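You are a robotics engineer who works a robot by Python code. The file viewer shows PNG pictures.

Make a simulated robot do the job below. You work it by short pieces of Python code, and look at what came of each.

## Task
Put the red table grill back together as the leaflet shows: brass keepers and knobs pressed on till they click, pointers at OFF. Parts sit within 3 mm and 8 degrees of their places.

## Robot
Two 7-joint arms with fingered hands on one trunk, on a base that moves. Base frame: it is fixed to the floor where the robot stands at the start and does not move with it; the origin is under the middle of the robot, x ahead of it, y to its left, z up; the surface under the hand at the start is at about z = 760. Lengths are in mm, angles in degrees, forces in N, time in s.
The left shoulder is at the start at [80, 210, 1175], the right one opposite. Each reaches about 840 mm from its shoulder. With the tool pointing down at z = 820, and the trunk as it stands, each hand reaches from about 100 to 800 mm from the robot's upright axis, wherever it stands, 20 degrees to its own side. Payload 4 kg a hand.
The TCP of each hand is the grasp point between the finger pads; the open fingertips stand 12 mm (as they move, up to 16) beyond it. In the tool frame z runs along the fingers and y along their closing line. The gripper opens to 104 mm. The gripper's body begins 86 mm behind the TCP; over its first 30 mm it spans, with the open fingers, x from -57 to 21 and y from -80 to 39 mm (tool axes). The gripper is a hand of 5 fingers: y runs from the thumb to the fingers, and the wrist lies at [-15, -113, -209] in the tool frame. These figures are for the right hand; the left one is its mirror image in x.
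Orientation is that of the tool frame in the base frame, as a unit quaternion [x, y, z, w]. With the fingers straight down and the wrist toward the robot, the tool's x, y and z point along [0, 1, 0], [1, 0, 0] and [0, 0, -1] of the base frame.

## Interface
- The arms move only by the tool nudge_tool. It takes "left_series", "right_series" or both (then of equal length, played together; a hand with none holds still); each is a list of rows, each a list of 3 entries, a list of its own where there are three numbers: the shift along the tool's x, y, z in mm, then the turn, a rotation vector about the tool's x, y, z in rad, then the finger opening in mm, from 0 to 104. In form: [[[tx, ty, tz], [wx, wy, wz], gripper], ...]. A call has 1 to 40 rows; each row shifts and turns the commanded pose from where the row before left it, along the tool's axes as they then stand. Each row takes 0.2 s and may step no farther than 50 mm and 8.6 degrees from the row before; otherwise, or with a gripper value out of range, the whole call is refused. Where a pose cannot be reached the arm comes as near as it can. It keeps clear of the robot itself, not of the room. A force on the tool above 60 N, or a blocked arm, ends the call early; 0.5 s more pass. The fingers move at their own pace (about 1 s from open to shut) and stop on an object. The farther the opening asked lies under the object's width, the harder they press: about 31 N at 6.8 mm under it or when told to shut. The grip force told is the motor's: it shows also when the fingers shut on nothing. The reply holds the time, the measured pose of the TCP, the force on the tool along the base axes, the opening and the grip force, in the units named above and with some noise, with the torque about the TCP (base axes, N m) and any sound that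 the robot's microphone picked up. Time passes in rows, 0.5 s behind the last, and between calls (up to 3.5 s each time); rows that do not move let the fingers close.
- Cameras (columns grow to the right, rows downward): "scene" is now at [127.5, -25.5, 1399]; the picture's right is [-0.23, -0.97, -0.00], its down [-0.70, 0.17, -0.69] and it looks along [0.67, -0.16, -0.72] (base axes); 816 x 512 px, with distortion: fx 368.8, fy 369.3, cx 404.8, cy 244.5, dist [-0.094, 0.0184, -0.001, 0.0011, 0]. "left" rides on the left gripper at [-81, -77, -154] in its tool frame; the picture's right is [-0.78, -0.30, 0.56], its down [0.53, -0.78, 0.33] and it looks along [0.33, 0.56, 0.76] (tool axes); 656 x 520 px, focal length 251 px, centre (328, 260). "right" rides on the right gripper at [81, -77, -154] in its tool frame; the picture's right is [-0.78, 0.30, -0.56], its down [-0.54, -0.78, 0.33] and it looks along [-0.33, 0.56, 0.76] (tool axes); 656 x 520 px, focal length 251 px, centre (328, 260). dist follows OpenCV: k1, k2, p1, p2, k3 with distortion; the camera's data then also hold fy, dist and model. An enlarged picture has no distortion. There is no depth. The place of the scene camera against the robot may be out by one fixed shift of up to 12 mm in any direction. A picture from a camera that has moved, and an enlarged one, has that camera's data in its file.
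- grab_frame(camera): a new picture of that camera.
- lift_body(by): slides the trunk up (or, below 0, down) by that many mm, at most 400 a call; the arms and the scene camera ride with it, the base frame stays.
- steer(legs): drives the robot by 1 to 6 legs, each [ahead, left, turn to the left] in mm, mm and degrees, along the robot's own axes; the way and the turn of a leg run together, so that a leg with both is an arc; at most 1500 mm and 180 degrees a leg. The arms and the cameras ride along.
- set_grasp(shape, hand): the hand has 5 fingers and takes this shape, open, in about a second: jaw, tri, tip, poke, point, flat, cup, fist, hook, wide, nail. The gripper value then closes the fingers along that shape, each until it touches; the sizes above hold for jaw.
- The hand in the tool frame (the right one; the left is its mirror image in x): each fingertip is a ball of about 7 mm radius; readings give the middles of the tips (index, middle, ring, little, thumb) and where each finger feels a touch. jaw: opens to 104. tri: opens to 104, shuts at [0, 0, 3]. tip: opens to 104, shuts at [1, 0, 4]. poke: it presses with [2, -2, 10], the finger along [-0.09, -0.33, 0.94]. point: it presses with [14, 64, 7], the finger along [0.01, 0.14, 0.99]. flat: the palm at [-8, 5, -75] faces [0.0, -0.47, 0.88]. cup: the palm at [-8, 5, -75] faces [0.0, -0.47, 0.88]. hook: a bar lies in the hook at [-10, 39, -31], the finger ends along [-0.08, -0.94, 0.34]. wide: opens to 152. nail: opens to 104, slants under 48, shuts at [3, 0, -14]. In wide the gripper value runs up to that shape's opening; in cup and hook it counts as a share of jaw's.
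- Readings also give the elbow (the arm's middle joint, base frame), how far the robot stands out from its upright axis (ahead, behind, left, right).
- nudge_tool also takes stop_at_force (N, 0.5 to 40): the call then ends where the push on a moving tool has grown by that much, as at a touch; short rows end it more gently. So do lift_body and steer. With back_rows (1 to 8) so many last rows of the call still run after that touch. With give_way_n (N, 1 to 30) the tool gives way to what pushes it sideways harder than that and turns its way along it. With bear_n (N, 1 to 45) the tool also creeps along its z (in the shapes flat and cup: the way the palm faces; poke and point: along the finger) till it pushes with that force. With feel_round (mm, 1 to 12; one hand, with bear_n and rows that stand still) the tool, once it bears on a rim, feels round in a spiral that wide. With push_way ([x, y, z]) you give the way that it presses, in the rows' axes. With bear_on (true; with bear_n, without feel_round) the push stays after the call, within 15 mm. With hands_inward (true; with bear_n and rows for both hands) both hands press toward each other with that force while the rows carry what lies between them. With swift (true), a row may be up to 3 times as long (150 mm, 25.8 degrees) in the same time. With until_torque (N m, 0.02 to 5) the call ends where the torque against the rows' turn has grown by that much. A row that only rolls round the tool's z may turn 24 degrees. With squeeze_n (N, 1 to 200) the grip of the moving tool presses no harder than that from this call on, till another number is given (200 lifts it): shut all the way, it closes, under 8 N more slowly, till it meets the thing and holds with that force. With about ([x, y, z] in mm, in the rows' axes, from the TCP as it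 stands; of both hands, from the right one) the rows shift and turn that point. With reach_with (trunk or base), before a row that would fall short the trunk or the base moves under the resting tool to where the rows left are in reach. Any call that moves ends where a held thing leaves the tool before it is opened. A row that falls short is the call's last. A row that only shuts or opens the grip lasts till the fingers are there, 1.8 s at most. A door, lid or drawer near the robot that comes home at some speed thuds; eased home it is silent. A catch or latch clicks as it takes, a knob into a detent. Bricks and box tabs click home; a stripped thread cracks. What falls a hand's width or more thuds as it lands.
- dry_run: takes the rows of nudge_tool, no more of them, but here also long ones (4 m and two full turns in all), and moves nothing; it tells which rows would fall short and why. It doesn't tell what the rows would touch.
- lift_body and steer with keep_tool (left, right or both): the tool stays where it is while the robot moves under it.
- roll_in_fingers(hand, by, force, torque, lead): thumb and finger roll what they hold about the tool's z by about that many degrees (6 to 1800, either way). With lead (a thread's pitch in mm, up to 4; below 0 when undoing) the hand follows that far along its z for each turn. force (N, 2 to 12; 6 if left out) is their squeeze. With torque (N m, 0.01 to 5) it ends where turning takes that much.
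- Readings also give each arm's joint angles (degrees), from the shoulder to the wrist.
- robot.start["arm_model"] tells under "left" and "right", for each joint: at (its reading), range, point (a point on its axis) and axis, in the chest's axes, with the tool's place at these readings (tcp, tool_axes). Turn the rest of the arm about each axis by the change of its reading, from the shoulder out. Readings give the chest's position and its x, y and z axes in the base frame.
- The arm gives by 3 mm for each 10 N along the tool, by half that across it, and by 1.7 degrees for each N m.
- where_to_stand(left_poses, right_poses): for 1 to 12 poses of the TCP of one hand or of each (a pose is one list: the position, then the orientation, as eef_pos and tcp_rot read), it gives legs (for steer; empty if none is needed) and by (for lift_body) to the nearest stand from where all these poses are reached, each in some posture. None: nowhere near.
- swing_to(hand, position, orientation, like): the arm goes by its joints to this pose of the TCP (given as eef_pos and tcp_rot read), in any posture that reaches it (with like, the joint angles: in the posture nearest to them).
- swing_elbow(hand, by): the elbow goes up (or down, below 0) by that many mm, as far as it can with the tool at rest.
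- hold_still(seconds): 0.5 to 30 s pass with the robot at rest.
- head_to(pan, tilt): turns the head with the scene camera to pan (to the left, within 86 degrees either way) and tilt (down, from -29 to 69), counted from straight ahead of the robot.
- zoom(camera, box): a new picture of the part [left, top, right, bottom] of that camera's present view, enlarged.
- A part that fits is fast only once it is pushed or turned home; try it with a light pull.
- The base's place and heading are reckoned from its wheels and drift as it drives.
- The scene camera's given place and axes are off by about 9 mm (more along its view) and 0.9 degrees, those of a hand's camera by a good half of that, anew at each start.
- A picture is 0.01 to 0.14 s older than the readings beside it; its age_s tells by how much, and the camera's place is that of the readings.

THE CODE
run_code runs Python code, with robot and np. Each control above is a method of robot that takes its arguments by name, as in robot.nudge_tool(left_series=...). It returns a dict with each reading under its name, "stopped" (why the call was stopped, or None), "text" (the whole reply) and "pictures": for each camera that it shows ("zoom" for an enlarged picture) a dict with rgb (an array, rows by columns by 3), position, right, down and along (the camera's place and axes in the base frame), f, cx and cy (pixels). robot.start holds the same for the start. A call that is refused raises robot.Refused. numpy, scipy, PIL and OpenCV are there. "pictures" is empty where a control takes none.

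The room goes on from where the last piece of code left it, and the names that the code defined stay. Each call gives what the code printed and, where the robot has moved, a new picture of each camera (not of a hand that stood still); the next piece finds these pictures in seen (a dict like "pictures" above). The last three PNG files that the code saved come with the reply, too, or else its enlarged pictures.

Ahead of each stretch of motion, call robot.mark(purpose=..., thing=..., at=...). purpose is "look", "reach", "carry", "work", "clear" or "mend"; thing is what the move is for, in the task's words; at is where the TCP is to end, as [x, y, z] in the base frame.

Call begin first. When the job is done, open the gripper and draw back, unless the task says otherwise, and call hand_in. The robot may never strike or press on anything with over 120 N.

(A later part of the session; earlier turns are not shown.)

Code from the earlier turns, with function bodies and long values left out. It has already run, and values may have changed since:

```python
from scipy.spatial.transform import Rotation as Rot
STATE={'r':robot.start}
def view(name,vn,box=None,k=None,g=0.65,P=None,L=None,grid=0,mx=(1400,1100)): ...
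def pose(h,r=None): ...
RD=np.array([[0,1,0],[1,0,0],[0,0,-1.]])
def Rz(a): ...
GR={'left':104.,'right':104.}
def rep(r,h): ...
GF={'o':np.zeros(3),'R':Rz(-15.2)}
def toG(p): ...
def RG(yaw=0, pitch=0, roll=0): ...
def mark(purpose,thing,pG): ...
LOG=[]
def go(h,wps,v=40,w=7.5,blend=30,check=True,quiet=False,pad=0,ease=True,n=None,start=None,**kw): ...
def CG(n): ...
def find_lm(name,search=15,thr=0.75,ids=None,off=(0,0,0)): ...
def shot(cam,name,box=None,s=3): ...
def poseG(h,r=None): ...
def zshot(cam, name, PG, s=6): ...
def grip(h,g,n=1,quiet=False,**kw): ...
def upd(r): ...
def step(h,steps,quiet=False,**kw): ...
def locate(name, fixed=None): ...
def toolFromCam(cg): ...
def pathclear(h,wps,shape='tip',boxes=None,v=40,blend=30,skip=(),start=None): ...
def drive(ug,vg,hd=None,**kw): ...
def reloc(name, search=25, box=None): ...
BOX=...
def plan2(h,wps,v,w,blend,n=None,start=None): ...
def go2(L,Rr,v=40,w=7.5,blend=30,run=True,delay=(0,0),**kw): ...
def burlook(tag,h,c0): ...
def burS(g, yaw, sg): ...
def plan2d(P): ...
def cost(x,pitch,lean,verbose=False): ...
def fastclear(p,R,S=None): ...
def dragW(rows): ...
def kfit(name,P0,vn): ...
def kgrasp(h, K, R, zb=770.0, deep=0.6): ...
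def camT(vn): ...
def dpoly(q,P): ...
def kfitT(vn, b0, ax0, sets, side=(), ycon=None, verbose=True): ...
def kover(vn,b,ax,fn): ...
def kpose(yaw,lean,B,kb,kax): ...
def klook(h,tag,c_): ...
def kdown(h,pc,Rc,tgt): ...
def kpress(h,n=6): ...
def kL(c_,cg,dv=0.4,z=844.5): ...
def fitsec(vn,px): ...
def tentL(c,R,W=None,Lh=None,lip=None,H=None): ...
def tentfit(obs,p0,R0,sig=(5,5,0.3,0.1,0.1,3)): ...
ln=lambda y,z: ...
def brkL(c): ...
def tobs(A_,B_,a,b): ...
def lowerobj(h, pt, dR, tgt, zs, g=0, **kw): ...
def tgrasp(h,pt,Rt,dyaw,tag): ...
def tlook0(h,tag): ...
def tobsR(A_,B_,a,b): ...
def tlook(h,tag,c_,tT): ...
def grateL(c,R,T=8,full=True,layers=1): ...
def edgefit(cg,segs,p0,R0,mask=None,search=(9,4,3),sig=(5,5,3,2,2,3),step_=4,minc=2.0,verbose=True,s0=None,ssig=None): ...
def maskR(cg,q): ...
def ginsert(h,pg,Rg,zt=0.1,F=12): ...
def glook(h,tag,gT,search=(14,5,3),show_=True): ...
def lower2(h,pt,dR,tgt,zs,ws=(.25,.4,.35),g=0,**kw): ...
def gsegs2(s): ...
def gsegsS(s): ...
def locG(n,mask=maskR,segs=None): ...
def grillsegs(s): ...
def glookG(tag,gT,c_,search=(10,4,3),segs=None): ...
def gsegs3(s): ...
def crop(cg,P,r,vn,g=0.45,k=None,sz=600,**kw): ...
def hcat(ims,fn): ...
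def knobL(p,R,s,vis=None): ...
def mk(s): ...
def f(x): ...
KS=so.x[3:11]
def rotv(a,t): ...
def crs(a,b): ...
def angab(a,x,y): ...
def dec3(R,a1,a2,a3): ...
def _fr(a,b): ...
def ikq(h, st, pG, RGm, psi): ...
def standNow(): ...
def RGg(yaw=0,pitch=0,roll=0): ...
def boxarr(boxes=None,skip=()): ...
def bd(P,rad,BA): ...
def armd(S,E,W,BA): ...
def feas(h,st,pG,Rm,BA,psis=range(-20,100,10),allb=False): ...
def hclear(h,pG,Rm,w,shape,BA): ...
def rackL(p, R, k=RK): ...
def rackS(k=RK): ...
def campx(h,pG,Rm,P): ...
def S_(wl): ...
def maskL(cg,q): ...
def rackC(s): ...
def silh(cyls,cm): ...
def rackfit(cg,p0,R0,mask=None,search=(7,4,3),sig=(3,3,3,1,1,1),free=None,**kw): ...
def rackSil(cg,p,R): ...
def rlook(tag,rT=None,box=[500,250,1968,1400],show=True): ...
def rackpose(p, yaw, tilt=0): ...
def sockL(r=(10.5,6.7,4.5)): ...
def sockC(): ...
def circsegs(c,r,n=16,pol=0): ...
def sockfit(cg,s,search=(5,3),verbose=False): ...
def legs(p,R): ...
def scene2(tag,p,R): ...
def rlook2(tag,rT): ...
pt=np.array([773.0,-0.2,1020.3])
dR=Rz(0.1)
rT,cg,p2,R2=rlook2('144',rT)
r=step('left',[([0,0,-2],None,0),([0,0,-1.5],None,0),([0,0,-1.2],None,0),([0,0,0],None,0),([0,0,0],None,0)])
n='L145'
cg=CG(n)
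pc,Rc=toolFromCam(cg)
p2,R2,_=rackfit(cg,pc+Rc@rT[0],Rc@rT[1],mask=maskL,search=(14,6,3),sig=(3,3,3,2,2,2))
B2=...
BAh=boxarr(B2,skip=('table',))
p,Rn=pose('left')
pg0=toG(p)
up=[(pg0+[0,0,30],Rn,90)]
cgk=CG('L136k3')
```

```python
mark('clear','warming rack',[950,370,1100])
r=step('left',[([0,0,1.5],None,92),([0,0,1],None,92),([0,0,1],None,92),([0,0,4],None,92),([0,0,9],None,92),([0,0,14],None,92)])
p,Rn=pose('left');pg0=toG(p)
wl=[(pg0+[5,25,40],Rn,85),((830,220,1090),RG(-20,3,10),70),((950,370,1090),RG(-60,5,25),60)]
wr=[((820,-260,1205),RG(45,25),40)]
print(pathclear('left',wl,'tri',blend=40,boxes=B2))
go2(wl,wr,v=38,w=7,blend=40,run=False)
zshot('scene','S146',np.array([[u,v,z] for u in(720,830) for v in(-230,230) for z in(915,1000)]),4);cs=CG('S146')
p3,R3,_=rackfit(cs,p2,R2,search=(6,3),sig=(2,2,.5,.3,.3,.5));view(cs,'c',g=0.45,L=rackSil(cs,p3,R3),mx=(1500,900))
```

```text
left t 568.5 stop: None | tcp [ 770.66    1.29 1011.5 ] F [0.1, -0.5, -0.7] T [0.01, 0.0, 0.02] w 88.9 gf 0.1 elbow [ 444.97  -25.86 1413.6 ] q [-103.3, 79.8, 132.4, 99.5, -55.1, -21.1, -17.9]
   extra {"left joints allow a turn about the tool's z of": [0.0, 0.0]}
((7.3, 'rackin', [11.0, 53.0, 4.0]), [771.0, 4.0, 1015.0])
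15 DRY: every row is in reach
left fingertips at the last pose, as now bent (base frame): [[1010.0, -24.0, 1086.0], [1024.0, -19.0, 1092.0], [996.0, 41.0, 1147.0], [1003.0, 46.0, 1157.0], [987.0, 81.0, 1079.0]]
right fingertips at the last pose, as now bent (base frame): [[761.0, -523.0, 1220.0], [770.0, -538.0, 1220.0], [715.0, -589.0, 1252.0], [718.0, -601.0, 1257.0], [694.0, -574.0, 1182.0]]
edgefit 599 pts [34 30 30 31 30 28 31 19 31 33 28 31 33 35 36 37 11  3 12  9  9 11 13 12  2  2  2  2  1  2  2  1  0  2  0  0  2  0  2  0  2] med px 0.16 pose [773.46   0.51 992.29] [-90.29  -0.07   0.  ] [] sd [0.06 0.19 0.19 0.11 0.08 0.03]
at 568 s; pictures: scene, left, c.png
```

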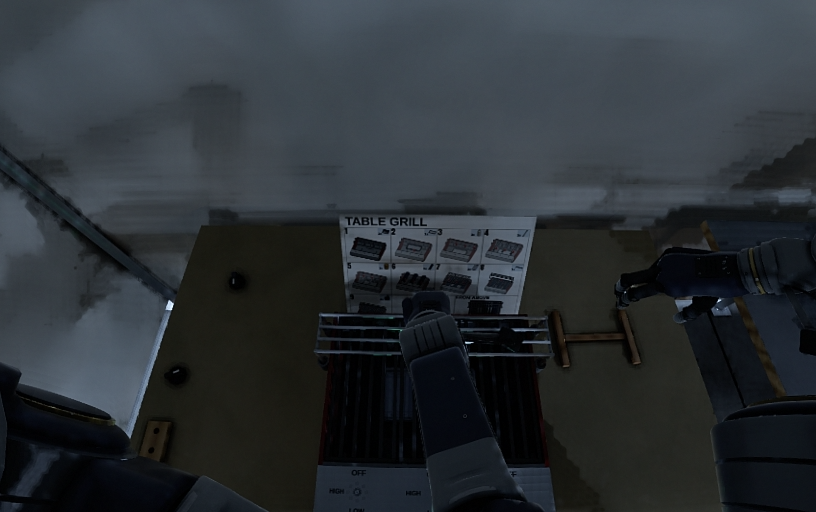

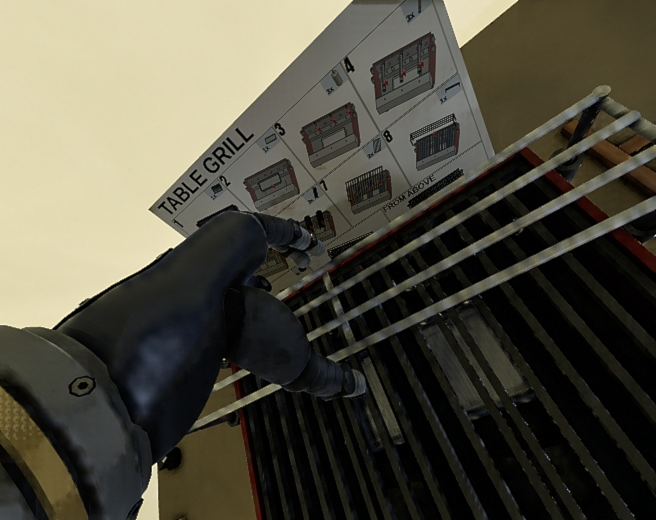

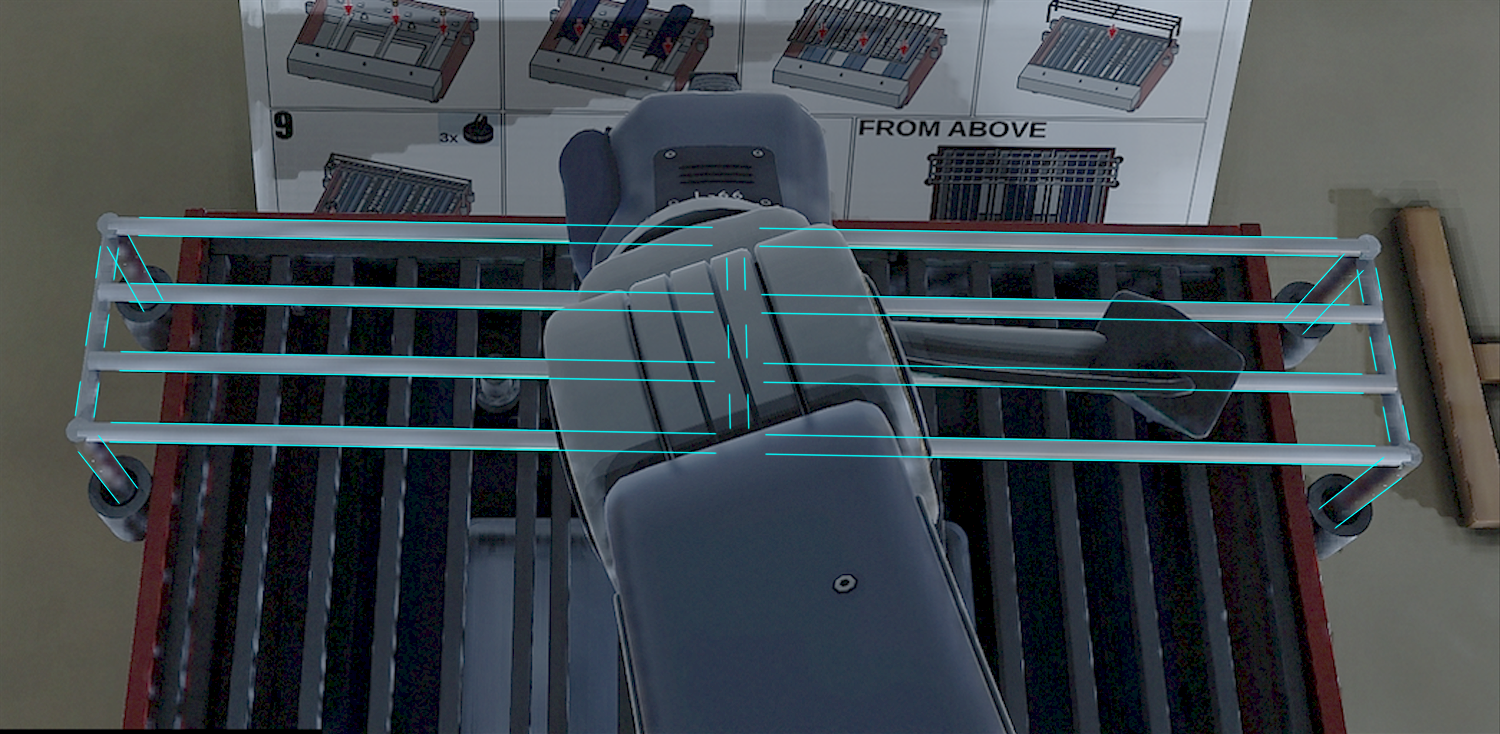

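```python
wl=[(pg0+[5,25,40],Rn,85),((830,220,1090),RG(-20,3,10),70),((960,340,1070),RG(-62,3,25),50),((1090,305,1015),RG(-92,0,35),40)]
print(pathclear('left',wl,'tri',blend=40,boxes=B2,skip=('rackin',)))
for dz in(0,-40,-80,-120,-162): print(dz,hclear('left',[1090,305,1015+dz],RGg(-92,0,35),104,'tip',BAh))
mark('reach','knob',[1112,171,787])
r=go2(wl,wr,v=38,w=7,blend=40)
```

```text
((64.9, 'leaf26', [-10.0, 39.0, -37.0]), [1079.0, 308.0, 1020.0])
0 (48.8, 'leaf26')
-40 (47.6, 'leaf26')
-80 (60.8, 'leaf24')
-120 (73.3, 'leaf22')
-162 (83.7, 'leaf19')
left t 573.4 stop: None | tcp [1089.98  303.68 1012.1 ] F [-0.8, -0.1, -0.1] T [-0.04, 0.01, -0.03] w 40.6 gf 0.1 elbow [ 746.01  250.16 1245.7 ] q [1.5, 48.7, 54.2, 40.0, 11.4, -80.5, -148.0]
   extra {"left joints allow a turn about the tool's z of": [60.0, -140.0], "right joints allow a turn about the tool's z of": [320.0, -110.0]}
right t 573.4 stop: None | tcp [ 819.18 -259.27 1204.1 ] F [-0.9, -0.7, -0.1] T [0.02, 0.01, -0.02] w 40.9 gf 0.1 elbow [ 445.04 -304.87 1201.8 ] q [-68.1, -34.3, 107.2, 109.7, 92.8, -85.6, -57.9]
   extra {"left joints allow a turn about the tool's z of": [60.0, -140.0], "right joints allow a turn about the tool's z of": [320.0, -110.0]}
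at 573 s; pictures: scene, right, left
```

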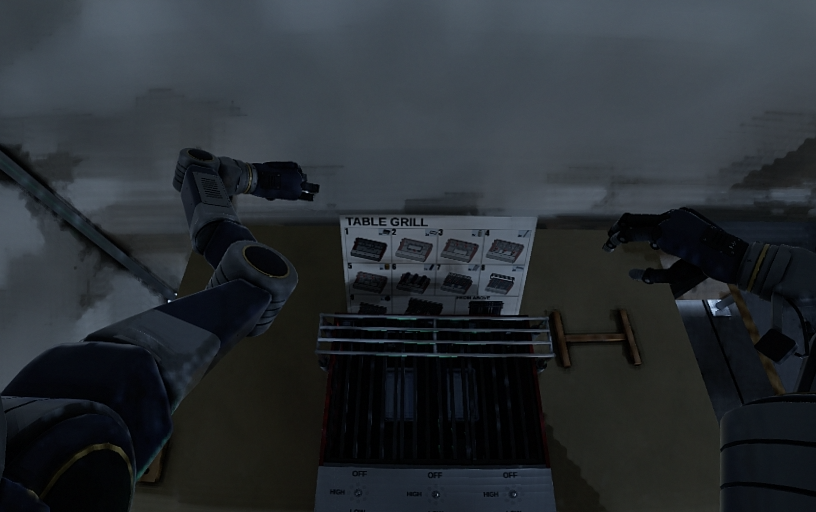

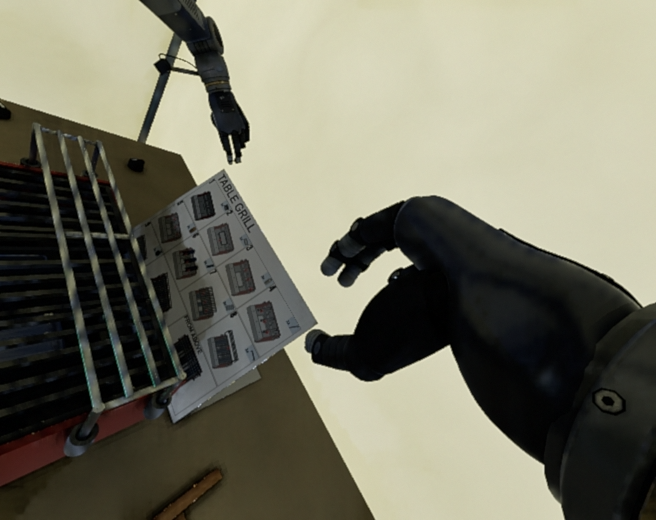

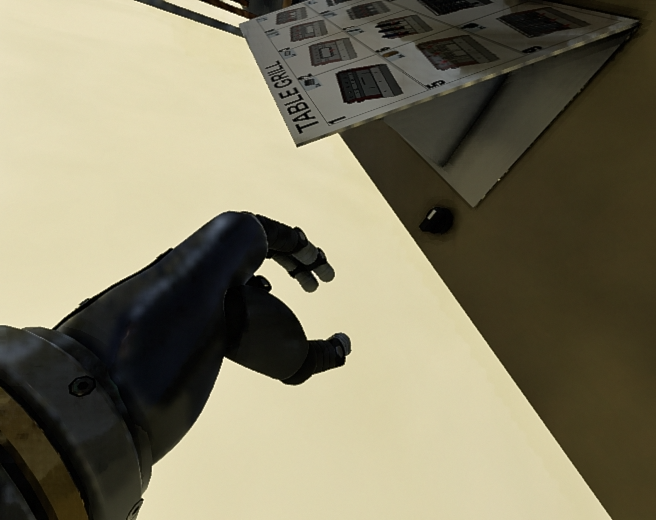

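```python
BAr=boxarr(B2,skip=('table',))
for v_ in(50,100,130,160):
  for roll in(35,42):
    o=[]
    for pos in([1108,215,822],[1112,171,787]):
      for psi in(-75,-58,-30,0,30):
        s=[a_ for a_ in ikq('left',(449,v_,0,1290),pos,RGg(-92,0,roll),psi) if a_[1][5]<0]
        o.append((int(armd(*s[0][2:],BAr)[0]),int(s[0][0])) if s else None)
      o.append('|')
    print(v_,roll,*o)
print(STATE['r']['trunk travel left (down, up)'],standNow())
n='L147';shot('left',n,None,3);find_lm(n,search=14);locate(n)
zshot('left','L147k',np.array([[1110+a,170+b,z] for a in(-35,35) for b in(-35,35) for z in(760,795)]),6)
crop(CG('L147k'),[1111,170,775],40,'a',L=knobL(np.array([1110.,170,760]),Rz(178),KS));
```

```text
50 35 (41, 18) (23, 23) (13, 32) (35, 32) (75, 32) | (20, 19) (8, 20) (1, 20) (15, 20) (40, 20) |
50 42 (24, 8) (7, 15) (-2, 24) (27, 32) (73, 37) | (2, 8) (-12, 13) (-16, 21) (8, 26) (37, 26) |
100 35 (42, 21) (27, 27) (23, 34) (57, 34) (84, 34) | (22, 20) (13, 20) (13, 20) (32, 20) (40, 20) |
100 42 (25, 11) (12, 18) (10, 28) (52, 37) (85, 39) | (3, 11) (-5, 16) (0, 24) (27, 26) (40, 26) |
130 35 (45, 23) (33, 29) (35, 34) (69, 34) (84, 34) | (27, 19) (21, 19) (24, 19) (40, 19) (40, 19) |
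130 42 (29, 13) (19, 20) (23, 31) (66, 39) (85, 39) | (8, 13) (2, 18) (12, 25) (37, 25) (40, 25) |
160 35 (50, 25) (42, 31) (49, 33) (81, 33) (84, 33) | (36, 16) (32, 16) (37, 16) (40, 16) (40, 16) |
160 42 (34, 15) (28, 22) (39, 33) (77, 38) (85, 38) | (17, 15) (14, 20) (25, 23) (40, 23) (40, 23) |
[-828.0, 12.0] (np.float64(449.174956160536), np.float64(47.825992151543794), np.float64(-0.12611008032779725), np.float64(1451.9))
locate L147 34 pts, shift [ 0.76 -0.13  0.43  0.02 -0.06 -0.12] med res 0.31 max 7.2
at 573 s; pictures: a.png
```

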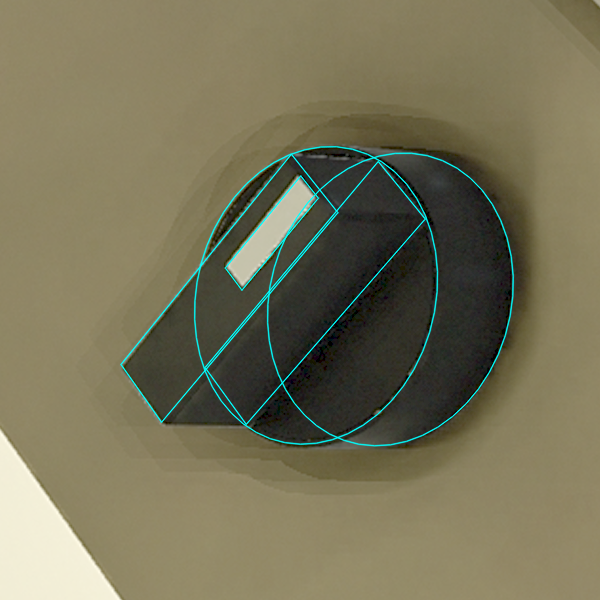

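```python
pR,RR_=poseG('right')
for dv in(0,107,230): print(hclear('right',pR+[0,dv,-161],RR_,41,'tri',BAh))
mark('reach','knob',[1110,171,787])
drive(445.5,155)
r=upd(robot.lift_body(by=-161));LOG.append(r['text']);rep(r,'left');print(r['stopped'],standNow())
r=upd(robot.set_grasp(shape='tip',hand='left'));GR['left']=104.;LOG.append(r['text'])
reloc('S148');Q=GF['R'].T;print(standNow(),poseG('left')[0],poseG('right')[0])
```

```text
(53.9, 'rackin')
(25.3, 'rackin')
(25.3, 'rackin')
drove [  1.1 106.    0.3] None at [447.76 160.17   0.  ] 0.5237750365682761 None
left t 577.7 stop: None | tcp [1090.39  414.4   852.5 ] F [-0.5, 0.7, 0.6] T [0.0, 0.01, 0.02] w 40.6 gf 0.1 elbow [ 746.02  357.81 1083.9 ] q [1.6, 48.7, 54.0, 39.8, 11.5, -80.5, -148.0]
None (np.float64(451.8683391499763), np.float64(154.56748215459834), np.float64(0.22688866849453482), np.float64(1291.1))
reloc 36 marks; median px 0.17 robot [447.6 158.9   0. ] drift [-0.1 -0.9  0. ] 0.05
(np.float64(451.9252266174857), np.float64(153.72672428978294), np.float64(0.17278716565883467), np.float64(1291.1)) [1090.55  413.13  852.  ] [ 823.41 -151.24 1042.7 ]
at 579 s; pictures: scene, right, left, 2381_zoom.png, 2382_zoom.png
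```

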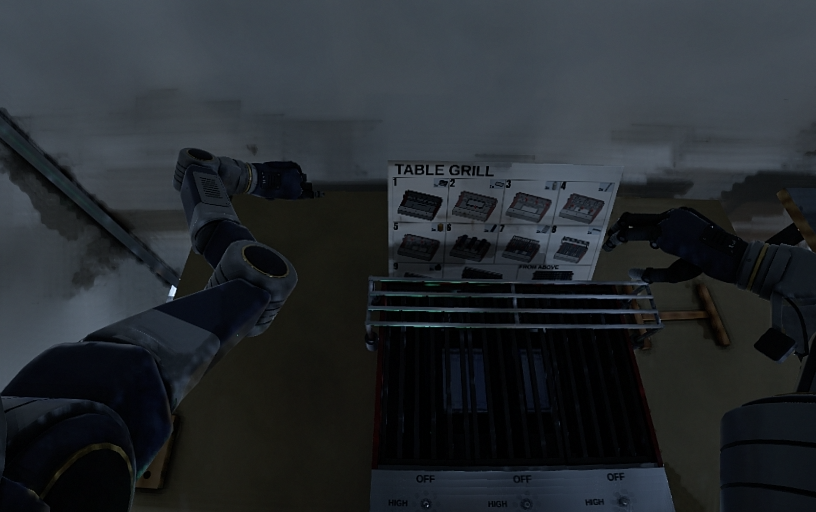

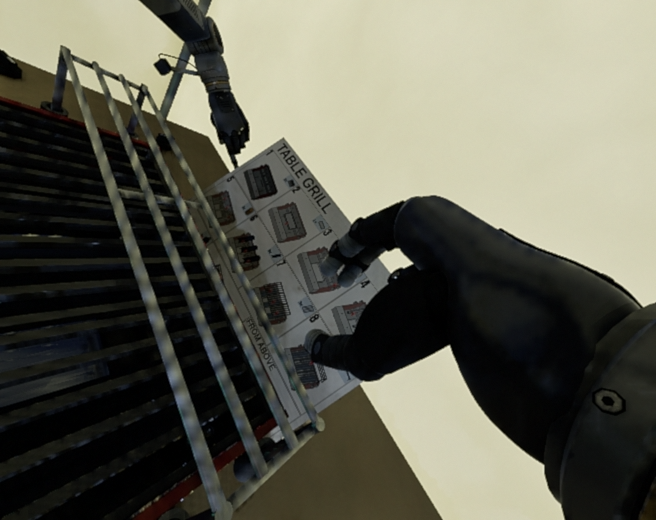

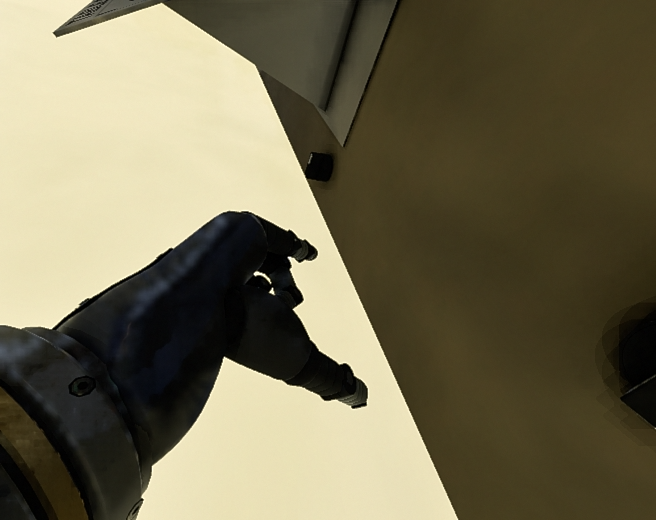

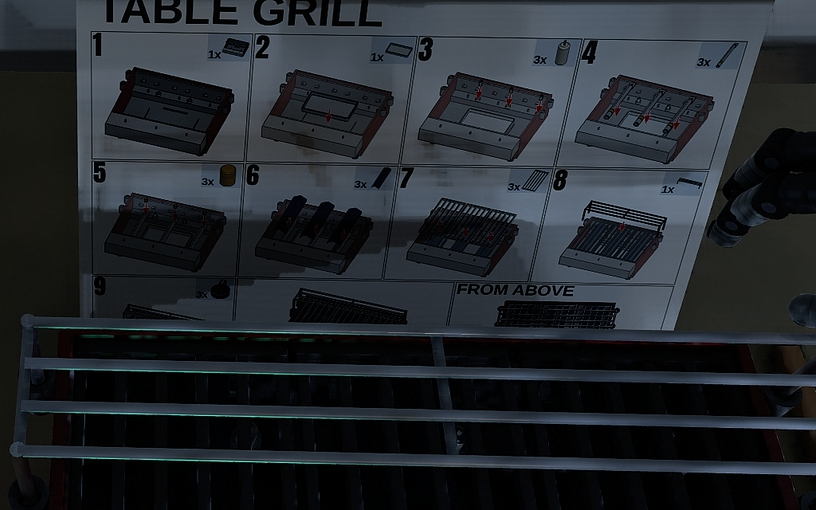

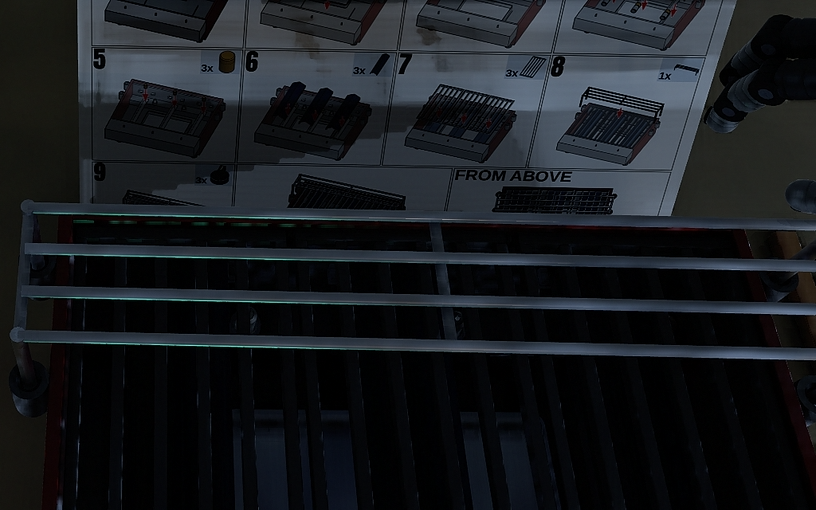

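```python
def inknob(P,e=0.15):
    Rk,hs,Lf,wf,hf=KS[:5]
    return ((np.hypot(P[:,0],P[:,1])<Rk-e)&(P[:,2]>e)&(P[:,2]<hs-e))|((np.abs(P[:,0])<Lf/2-e)&(np.abs(P[:,1])<wf/2-e)&(P[:,2]>hs-1)&(P[:,2]<hf-e))
def knobsegs(cm,s=None):
    Rk,hs,Lf,wf,hf,x0,x1,hw=KS if s is None else s;S=[]
    def poly(P,n):
        for i in range(len(P)-1):
            m=max(1,int(np.linalg.norm(P[i+1]-P[i])/n));X=np.linspace(P[i],P[i+1],m+1)
            for j in range(m): S.append((X[j]*.9+X[j+1]*.1,X[j]*.1+X[j+1]*.9,0))
    poly(np.array([[a*Lf/2,b*wf/2,hf] for a,b in[(1,1),(1,-1),(-1,-1),(-1,1),(1,1)]]),3.4)
    poly(np.array([[x,y,hf+.3] for x,y in[(x0,hw),(x0,-hw),(x1,-hw),(x1,hw),(x0,hw)]]),1.9)
    for a in(1,-1):
        for b in(1,-1): poly(np.array([[a*Lf/2,b*wf/2,hs+1.5],[a*Lf/2,b*wf/2,hf-1]]),3.2)
    for z in(0,hs): S+=circsegs([0,0,z],Rk,36)
    S+=silh([([0,0,1],[0,0,hs-1],Rk)],cm)
    return S
def knobvis(cm):
    S=knobsegs(cm);keep=[]
    for i,(A,B,_) in enumerate(S):
        ok=True
        for M in(A,B):
            d=cm-M;d/=np.linalg.norm(d);ok&=not inknob(M+np.arange(0.5,50,0.5)[:,None]*d).any()
        if ok: keep.append(i)
    return keep
def knobfit(cg,p0,R0,mask=None,search=(14,7,3),sig=(4,4,4,3,3,4),minc=1.5,free=None,verbose=False):
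    p,R=p0,R0
    for se in[search[:-1],search[-1:]*2]:
        cm=R.T@(cg['position']-p);kp=knobvis(cm)
        if free is None:
            S=knobsegs(cm);S=[S[i] for i in kp];p,R,s=edgefit(cg,lambda s:S,p,R,mask=mask,search=se,sig=sig,step_=2,minc=minc,verbose=False)
        else: p,R,s=edgefit(cg,lambda s:(lambda S:[S[i] for i in kp])(knobsegs(cm,s)),p,R,mask=mask,search=se,sig=sig,step_=2,minc=minc,verbose=False,s0=KS,ssig=free)
    if verbose: print('knob',p.round(2),Rot.from_matrix(R).as_euler('ZYX',degrees=True).round(2),s.round(2))
    return p,R
def knobV(cg,p,R):
    cm=R.T@(cg['position']-p);S=knobsegs(cm);return [p+np.array(S[i][:2])@R.T for i in knobvis(cm)]
k3=knobfit(CG('L147k'),np.array([1110.,171,760]),Rz(178),sig=(3,3,.01,.01,.01,3),verbose=True)
def grasp_at(h,k,side,roll=0,hz=24.5,bx=0):
    # side=+1: hand yaw = pointer+90
    yw=np.degrees(np.arctan2(k[1][1,0],k[1][0,0]))+90*side;Rm=RGg(yw,0,roll);return k[0]+[0,0,hz]-Rm@[bx,0,3.5],GF['R']@Rm
pk,Rk_=grasp_at('left',k3,1,35,bx=-1);print(pk,Rot.from_matrix(Q@Rk_@RD.T).as_euler('ZYX',degrees=True))
wl=[(pk+[-3,45,38],Rk_,36),(pk+[0,0,28],Rk_,30)]
print(pathclear('left',wl,'tip',boxes=B2,skip=('table',)))
r=go('left',wl,v=36,w=7,blend=30,pad=1)
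def klook(h,tag,k,roi=32,sig=(4,4,4,3,3,4),search=(20,10,5,3),mask=None,fn='a',lm=False,sz=800,g=0.45,tool=False):
    n=h[0].upper()+tag
    if lm: shot(h,n+'w',None,3);find_lm(n+'w',search=14);locate(n+'w')
    pc,Rc=poseG(h)
    if tool: k=(pc+Rc@k[0],Rc@k[1])
    zshot(h,n,k[0]+np.array([[a,b,z] for a in(-roi,roi) for b in(-roi,roi) for z in(-15,40)]),6);cg=CG(n);pc,Rc=toolFromCam(cg)
    if tool: k=(pc+Rc@kT_in[0],Rc@kT_in[1]) if False else k
    p,R=knobfit(cg,k[0],k[1],mask=mask,search=search,sig=sig,verbose=True);kT=(Rc.T@(p-pc),Rc.T@R)
    print('knob in tool: fin point',(kT[0]+kT[1]@[0,0,24.5]).round(2),'x',kT[1][:,0].round(3),'z',kT[1][:,2].round(3))
    crop(cg,p+R@[0,0,15],roi+10,fn,g=g,sz=sz,L=knobV(cg,p,R));return (p,R),kT,cg,(pc,Rc)
k3b,kT,cg,(pc,Rc)=klook('left','149',k3,sig=(4,4,2,.3,.3,3))
```

```text
knob [1110.02  170.03  760.  ] [179.43  -0.    -0.  ] []
[1108.83  170.04  787.94] [-90.57   0.    35.  ]
((18.3, 'leaf22', [15.0, -82.0, -169.0]), [1109.0, 170.0, 816.0])
left t 581.8 stop: None | tcp [1107.93  170.06  814.  ] F [-0.5, 0.3, -0.8] T [-0.02, -0.01, 0.04] w 30.0 gf 0.1 elbow [ 712.65  258.14 1076.6 ] q [-26.1, 47.3, 55.2, 34.0, 13.1, -52.4, -132.7]
   extra {"left joints allow a turn about the tool's z of": [40.0, -80.0]}
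knob [1110.78  170.46  759.94] [178.71  -0.23  -0.79] []
knob in tool: fin point [-15.65  -1.29  26.77] x [-0.82 -0.01 -0.58] z [ 0.58  0.02 -0.82]
at 582 s; pictures: scene, left, a.png
```

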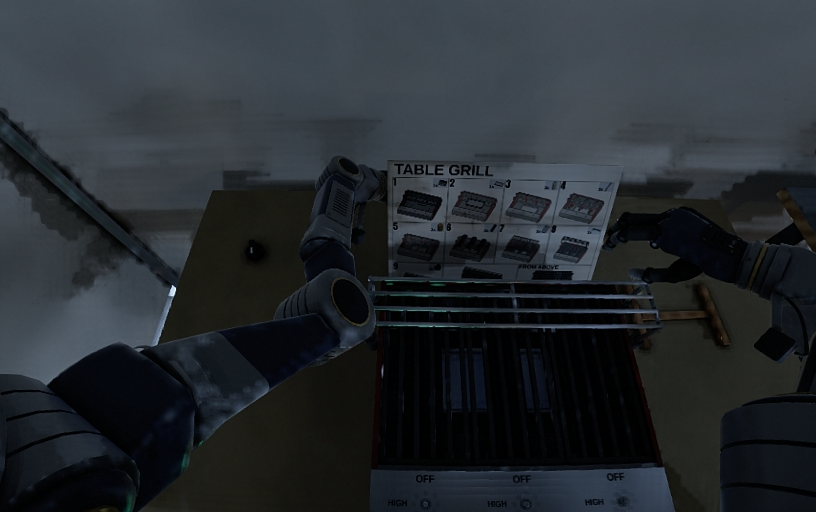

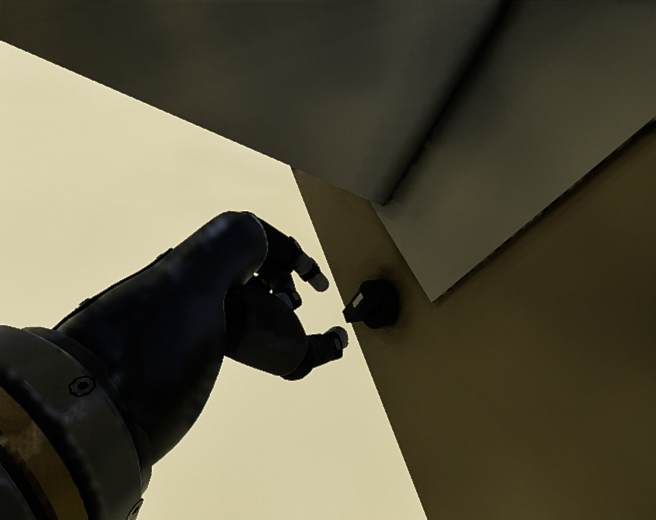

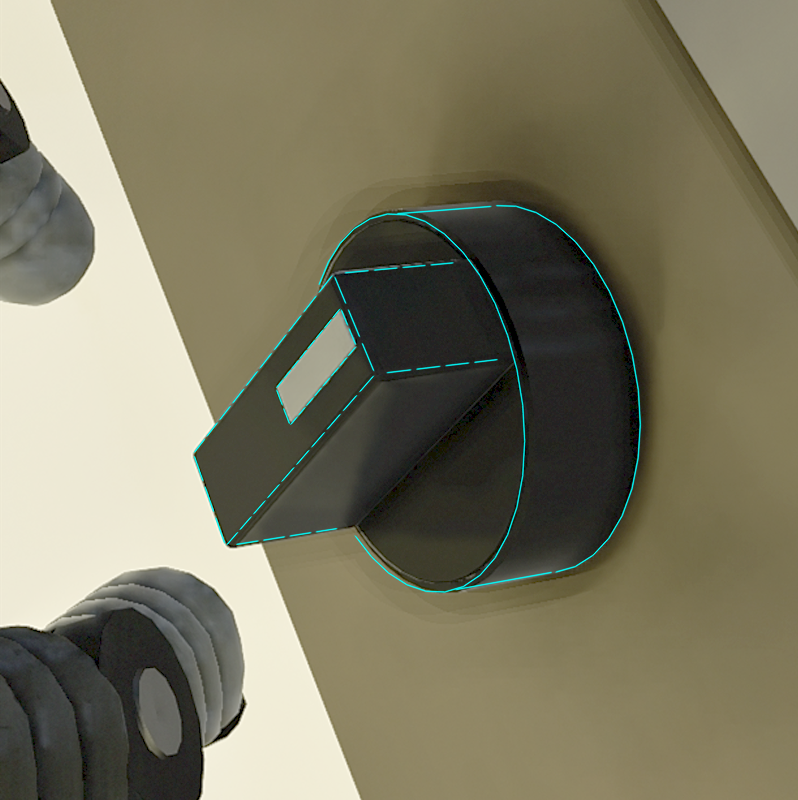

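```python
ft=np.array(STATE['r']['left_fingertips']);print(ft)
fp=kT[0]+kT[1]@[0,0,24.5];d=Rc@(fp-np.array([-0.8,0,3.4]));print(d)
S=[(np.array([d[0]*a_,d[1]*a_,d[2]*b_]),None,g_) for a_,b_,g_ in[(.5,.2,30),(.5,.35,28),(0,.28,26),(0,.12,26),(0,.05,26)]]
r=step('left',S,stop_at_force=4)
k3b,kT,cg,(pc,Rc)=klook('left','150',k3b,sig=(4,4,2,.3,.3,3),search=(14,7,3),mask=maskL)
```

```text
[[ -0.9  22.5   4.7]
 [  8.5  -4.4 -47.5]
 [ 24.9  -7.3 -56. ]
 [ 35.9  -8.5 -62.2]
 [ -0.1 -23.4   3.5]]
[  1.27   1.23 -27.67]
left t 583.5 stop: None | tcp [1110.35  170.22  787.7 ] F [0.4, 0.0, -0.4] T [0.02, 0.01, 0.02] w 22.8 gf 0.0 elbow [ 723.45  271.09 1085.7 ] q [-21.3, 48.5, 54.8, 24.2, 14.3, -46.9, -137.6]
   extra {"left joints allow a turn about the tool's z of": [20.0, -80.0]}
knob [1109.27  170.67  759.7 ] [179.04   0.04  -1.16] []
knob in tool: fin point [-1.89  0.7   3.44] x [-0.82 -0.01 -0.57] z [ 0.57  0.02 -0.82]
at 584 s; pictures: scene, left, a.png
```

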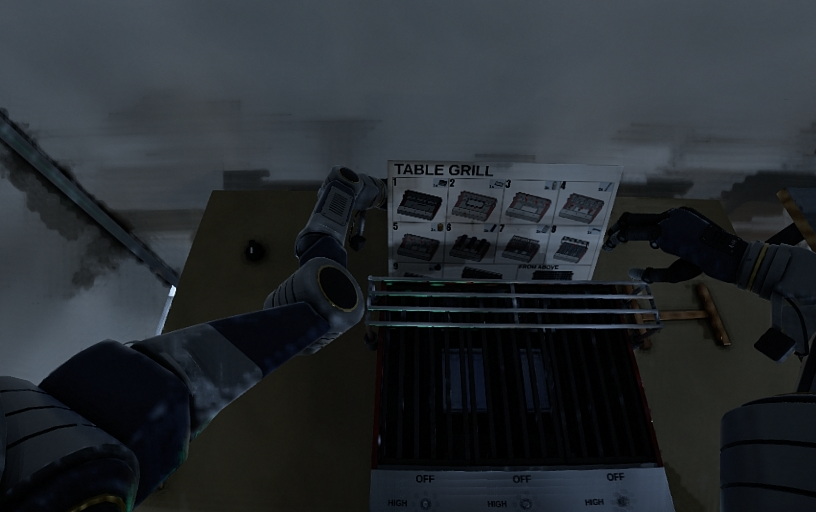

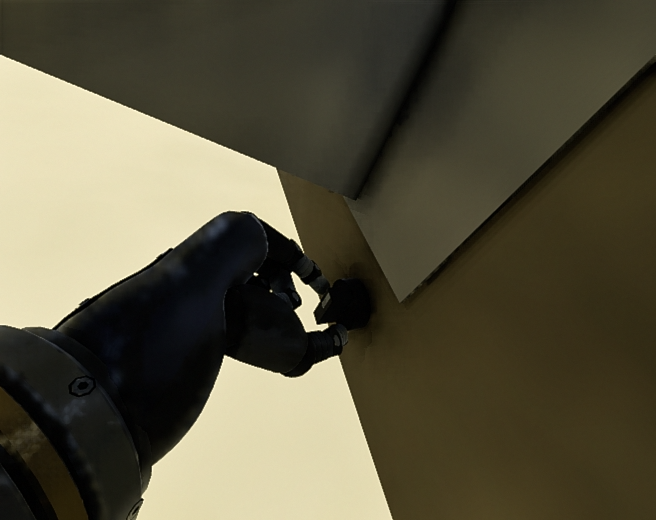

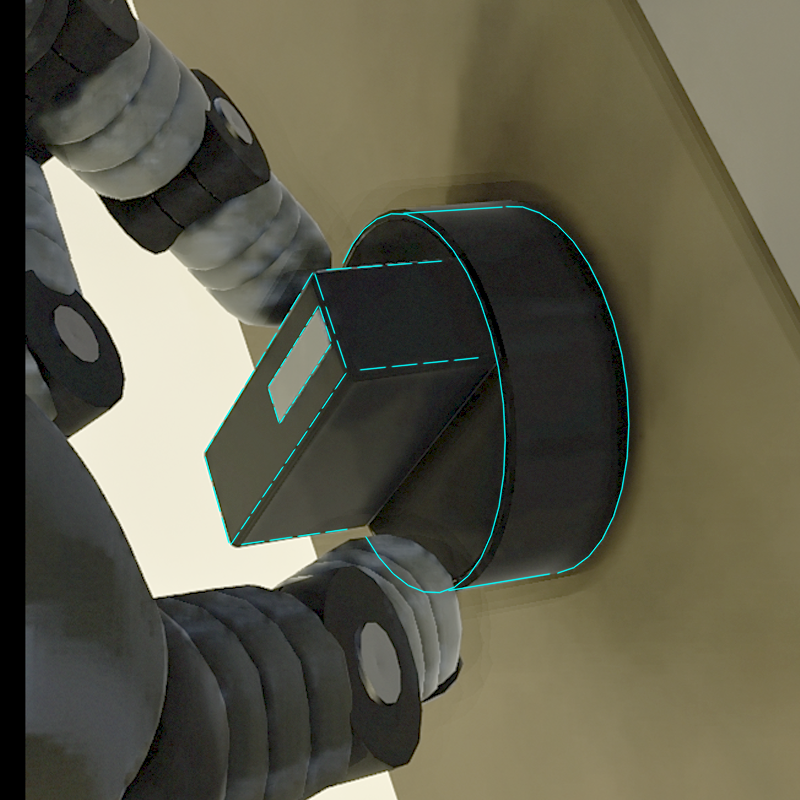

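```python
r=grip('left',0,squeeze_n=8)
if 7<r['left_grip_width']<13:
    mark('carry','knob',[760,430,788])
    r=step('left',[([0,0,3],None,0),([-1,1,7],None,0),([-3,5,10],None,0),([-3,8,6],None,0),([0,0,0],None,0)])
    pc,Rc=poseG('left')
    k3b,kT,cg,(pc,Rc)=klook('left','151',(pc+Rc@kT[0],Rc@kT[1]),sig=(3,3,3,5,5,5),search=(20,10,5,3),mask=maskL)
```

```text
left t 584.6 stop: None | tcp [1110.28  170.1   787.6 ] F [0.5, 0.8, -0.3] T [0.02, 0.04, -0.01] w 4.6 gf 7.7 elbow [ 721.27  271.6  1082.2 ] q [-21.3, 48.5, 54.8, 24.2, 14.3, -46.9, -137.5]
   extra {'left_mean force': [-0.16, -0.04, 0.56], 'left_touch': [[-1.0, 4.1, 5.1], None, None, None, [0.3, -8.3, 2.6]], 'right_mean force': [-0.1, 0.2, 0.1], "left joints allow a turn about the tool's z of": [20.0, -80.0]}
   tips [[-1.0, 7.8, 5.6], [9.6, -4.7, -49.0], [24.7, -7.7, -56.7], [35.8, -8.1, -63.9], [0.2, -14.5, 2.5]]
at 585 s; pictures: scene, left
```

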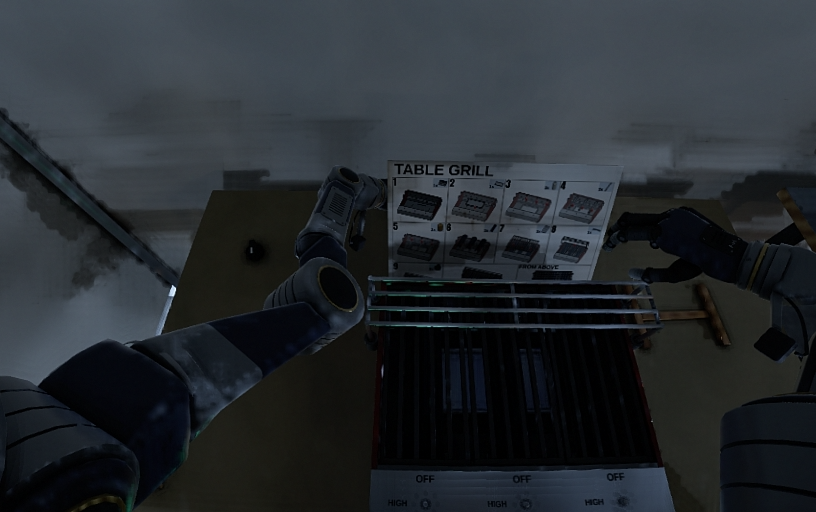

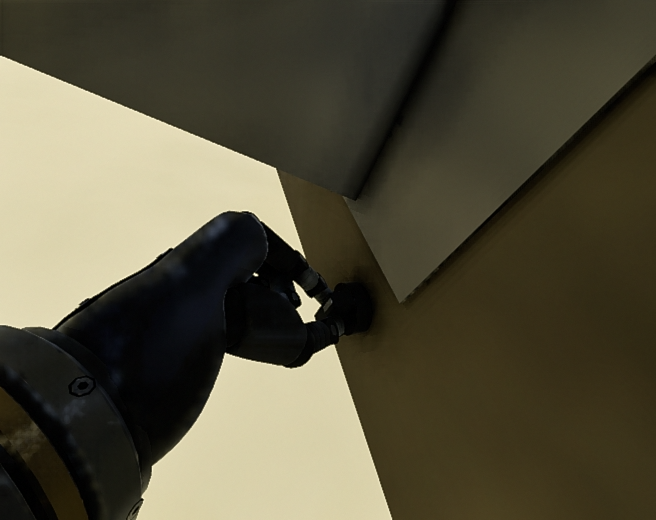

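```python
k3c,kT,cg,(pc,Rc)=klook('left','151',(k3b[0]+[0,2.5,0],k3b[1]),sig=(3,3,2,8,8,8),search=(24,12,5,3),mask=None)
crop(cg,k3c[0]+[0,0,15],42,'b',g=0.4,sz=900);
```

```text
knob [1108.7   174.08  759.7 ] [175.97  -0.94  -1.06] []
knob in tool: fin point [-1.95 -2.74  3.36] x [-0.81 -0.06 -0.59] z [ 0.59  0.02 -0.81]
at 585 s; pictures: a.png, b.png
```

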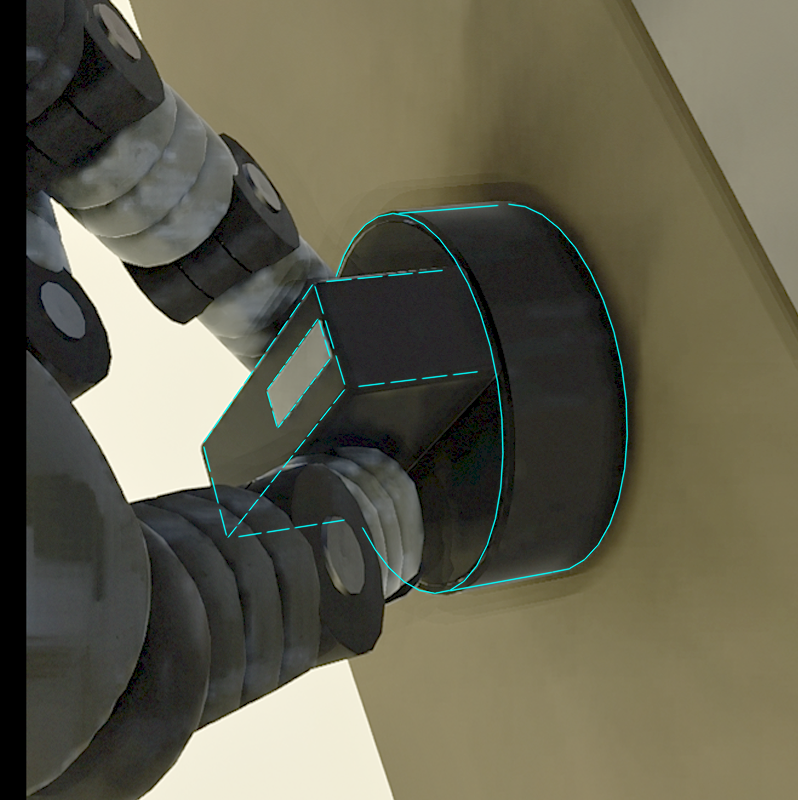

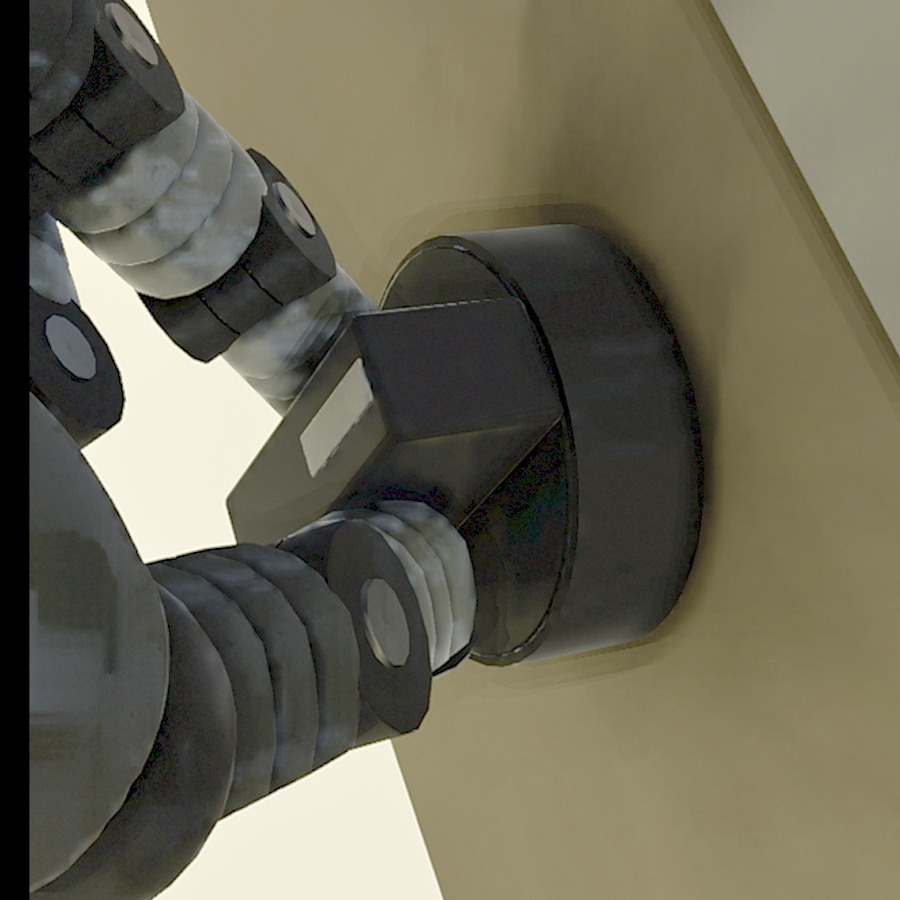

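```python
mark('carry','knob',[720,450,788])
r=step('left',[([0,0,3],None,0),([-1,1,7],None,0),([-2,5,10],None,0),([-3,8,6],None,0),([0,0,0],None,0)])
pc,Rc=poseG('left')
k3b,kT,cg,(pc,Rc)=klook('left','152',(pc+Rc@kT[0],Rc@kT[1]),sig=(3,3,3,5,5,5),search=(20,10,5,3),mask=None)
stF=(450,275,0,1291);res=[]
for X in[(640,400),(640,480),(720,400),(720,480),(800,420),(800,600),(650,560)]:
    for y3 in(20,40,60,75,90):
        f1=feas('left',stF,[X[0],X[1],788],RGg(y3,0,35),BAr,psis=(-60,-40,-20,0,20))
        f2=max([feas('left',sb,[X[0],X[1],787],RGg(y3-180,0,0),BAr,psis=(0,20,40,60,80))[:1] for sb in[(220,150,0,1291)]])
        print(X,y3,[(a_[1],int(a_[0])) for a_ in sorted(f1,key=lambda a:a[1])],'|',[(a_[1],int(a_[0])) for a_ in f2])
```

```text
left t 586.0 stop: None | tcp [1101.93  186.21  814.  ] F [0.3, -0.6, 0.1] T [-0.01, -0.05, -0.01] w 4.6 gf 7.6 elbow [ 706.63  260.11 1073.7 ] q [-25.7, 45.6, 54.7, 37.0, 14.6, -54.9, -133.4]
   extra {'left_touch': [[-1.5, 3.5, 5.0], None, None, None, [-0.4, -8.4, 2.8]], "left joints allow a turn about the tool's z of": [40.0, -90.0]}
knob [1103.01  188.16  786.97] [177.43  -0.88  -2.09] []
knob in tool: fin point [-1.99 -2.42  3.35] x [-0.81 -0.03 -0.59] z [ 0.59  0.04 -0.81]
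(640, 400) 20 [(-60, 23), (-40, 21), (-20, 9)] | [(80, 21)]
(640, 400) 40 [(-60, 11), (-40, 11), (-20, 2)] | [(80, 27)]
(640, 400) 60 [(-60, 14), (-40, 7)] | [(80, 36)]
(640, 400) 75 [(-60, 1), (-40, 1)] | [(80, 44)]
(640, 400) 90 [(-60, 10), (-60, 3)] | [(60, 42)]
(640, 480) 20 [(-60, 24), (-40, 30), (-20, 17), (0, 7)] | [(80, 12)]
(640, 480) 40 [(-60, 26), (-40, 24), (-20, 11), (0, 1)] | [(80, 22)]
(640, 480) 60 [(-60, 27), (-40, 17), (-20, 5)] | [(80, 28)]
(640, 480) 75 [(-60, 26), (-40, 12), (-20, 1)] | [(80, 35)]
(640, 480) 90 [(-60, 21), (-60, 4), (-40, 8)] | [(80, 41)]
(720, 400) 20 [(-60, 23), (-40, 23), (-20, 20), (0, 10), (20, 2)] | []
(720, 400) 40 [(-60, -7), (-40, -7), (-20, -7), (0, -7)] | []
(720, 400) 60 [(-60, -18), (-60, -18), (-40, -18), (-40, -18), (-20, -18), (-20, -18)] | [(0, 15)]
(720, 400) 75 [(-60, -3), (-60, -3), (-40, -3), (-40, -3)] | [(40, 28)]
(720, 400) 90 [(-60, 12), (-60, 7), (-40, 2), (-40, 2)] | [(60, 39)]
(720, 480) 20 [(-60, 26), (-40, 36), (-20, 32), (0, 20), (20, 11)] | []
(720, 480) 40 [(-60, 28), (-40, 33), (-20, 20), (0, 9), (20, 2)] | []
(720, 480) 60 [(-60, 28), (-60, 5), (-40, 22), (-20, 10), (0, 1)] | []
(720, 480) 75 [(-60, 18), (-60, 16), (-40, 15), (-40, 13), (-20, 4), (-20, 4)] | [(0, 7)]
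(720, 480) 90 [(-60, 21), (-60, 5), (-40, 9), (-40, 7)] | [(0, 24)]
(800, 420) 20 [(-60, 14), (-40, 14), (-20, 14), (0, 14), (20, 12)] | []
(800, 420) 40 [(-60, -1), (-60, -1), (-40, -1), (-40, -1), (-20, -1), (-20, -1), (0, -1), (20, -1)] | []
(800, 420) 60 [(-60, 3), (-60, 3), (-40, 7), (-40, 1), (-20, 7), (0, 2)] | []
(800, 420) 75 [(-60, 17), (-40, 12), (-20, 4)] | []
(800, 420) 90 [(-60, 14), (-40, 6)] | []
(800, 600) 20 [(-60, 20), (-60, 14), (-40, 37), (-20, 47), (0, 51), (20, 41)] | []
(800, 600) 40 [(-60, 26), (-60, 8), (-40, 20), (-40, 14), (-20, 37), (0, 33), (20, 18), (20, 16)] | []
(800, 600) 60 [(-60, 41), (-40, 37), (-20, 30), (0, 19), (20, 12)] | []
(800, 600) 75 [(-60, 42), (-40, 31), (-20, 21), (0, 12), (20, 5)] | []
(800, 600) 90 [(-60, 32), (-40, 22), (-20, 13), (0, 5), (20, 0)] | []
(650, 560) 20 [(-60, 20), (-40, 24), (-20, 27), (0, 26), (20, 16)] | []
(650, 560) 40 [(-60, 23), (-40, 30), (-20, 30), (0, 18), (20, 9)] | [(80, 5)]
(650, 560) 60 [(-60, 26), (-40, 34), (-20, 21), (0, 10), (20, 2)] | [(0, 13)]
(650, 560) 75 [(-60, 27), (-60, 5), (-40, 27), (-20, 14), (0, 4)] | [(60, 21)]
(650, 560) 90 [(-60, 19), (-60, 15), (-40, 21), (-40, 4), (-20, 9)] | [(80, 31)]
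at 586 s; pictures: scene, left, a.png
```

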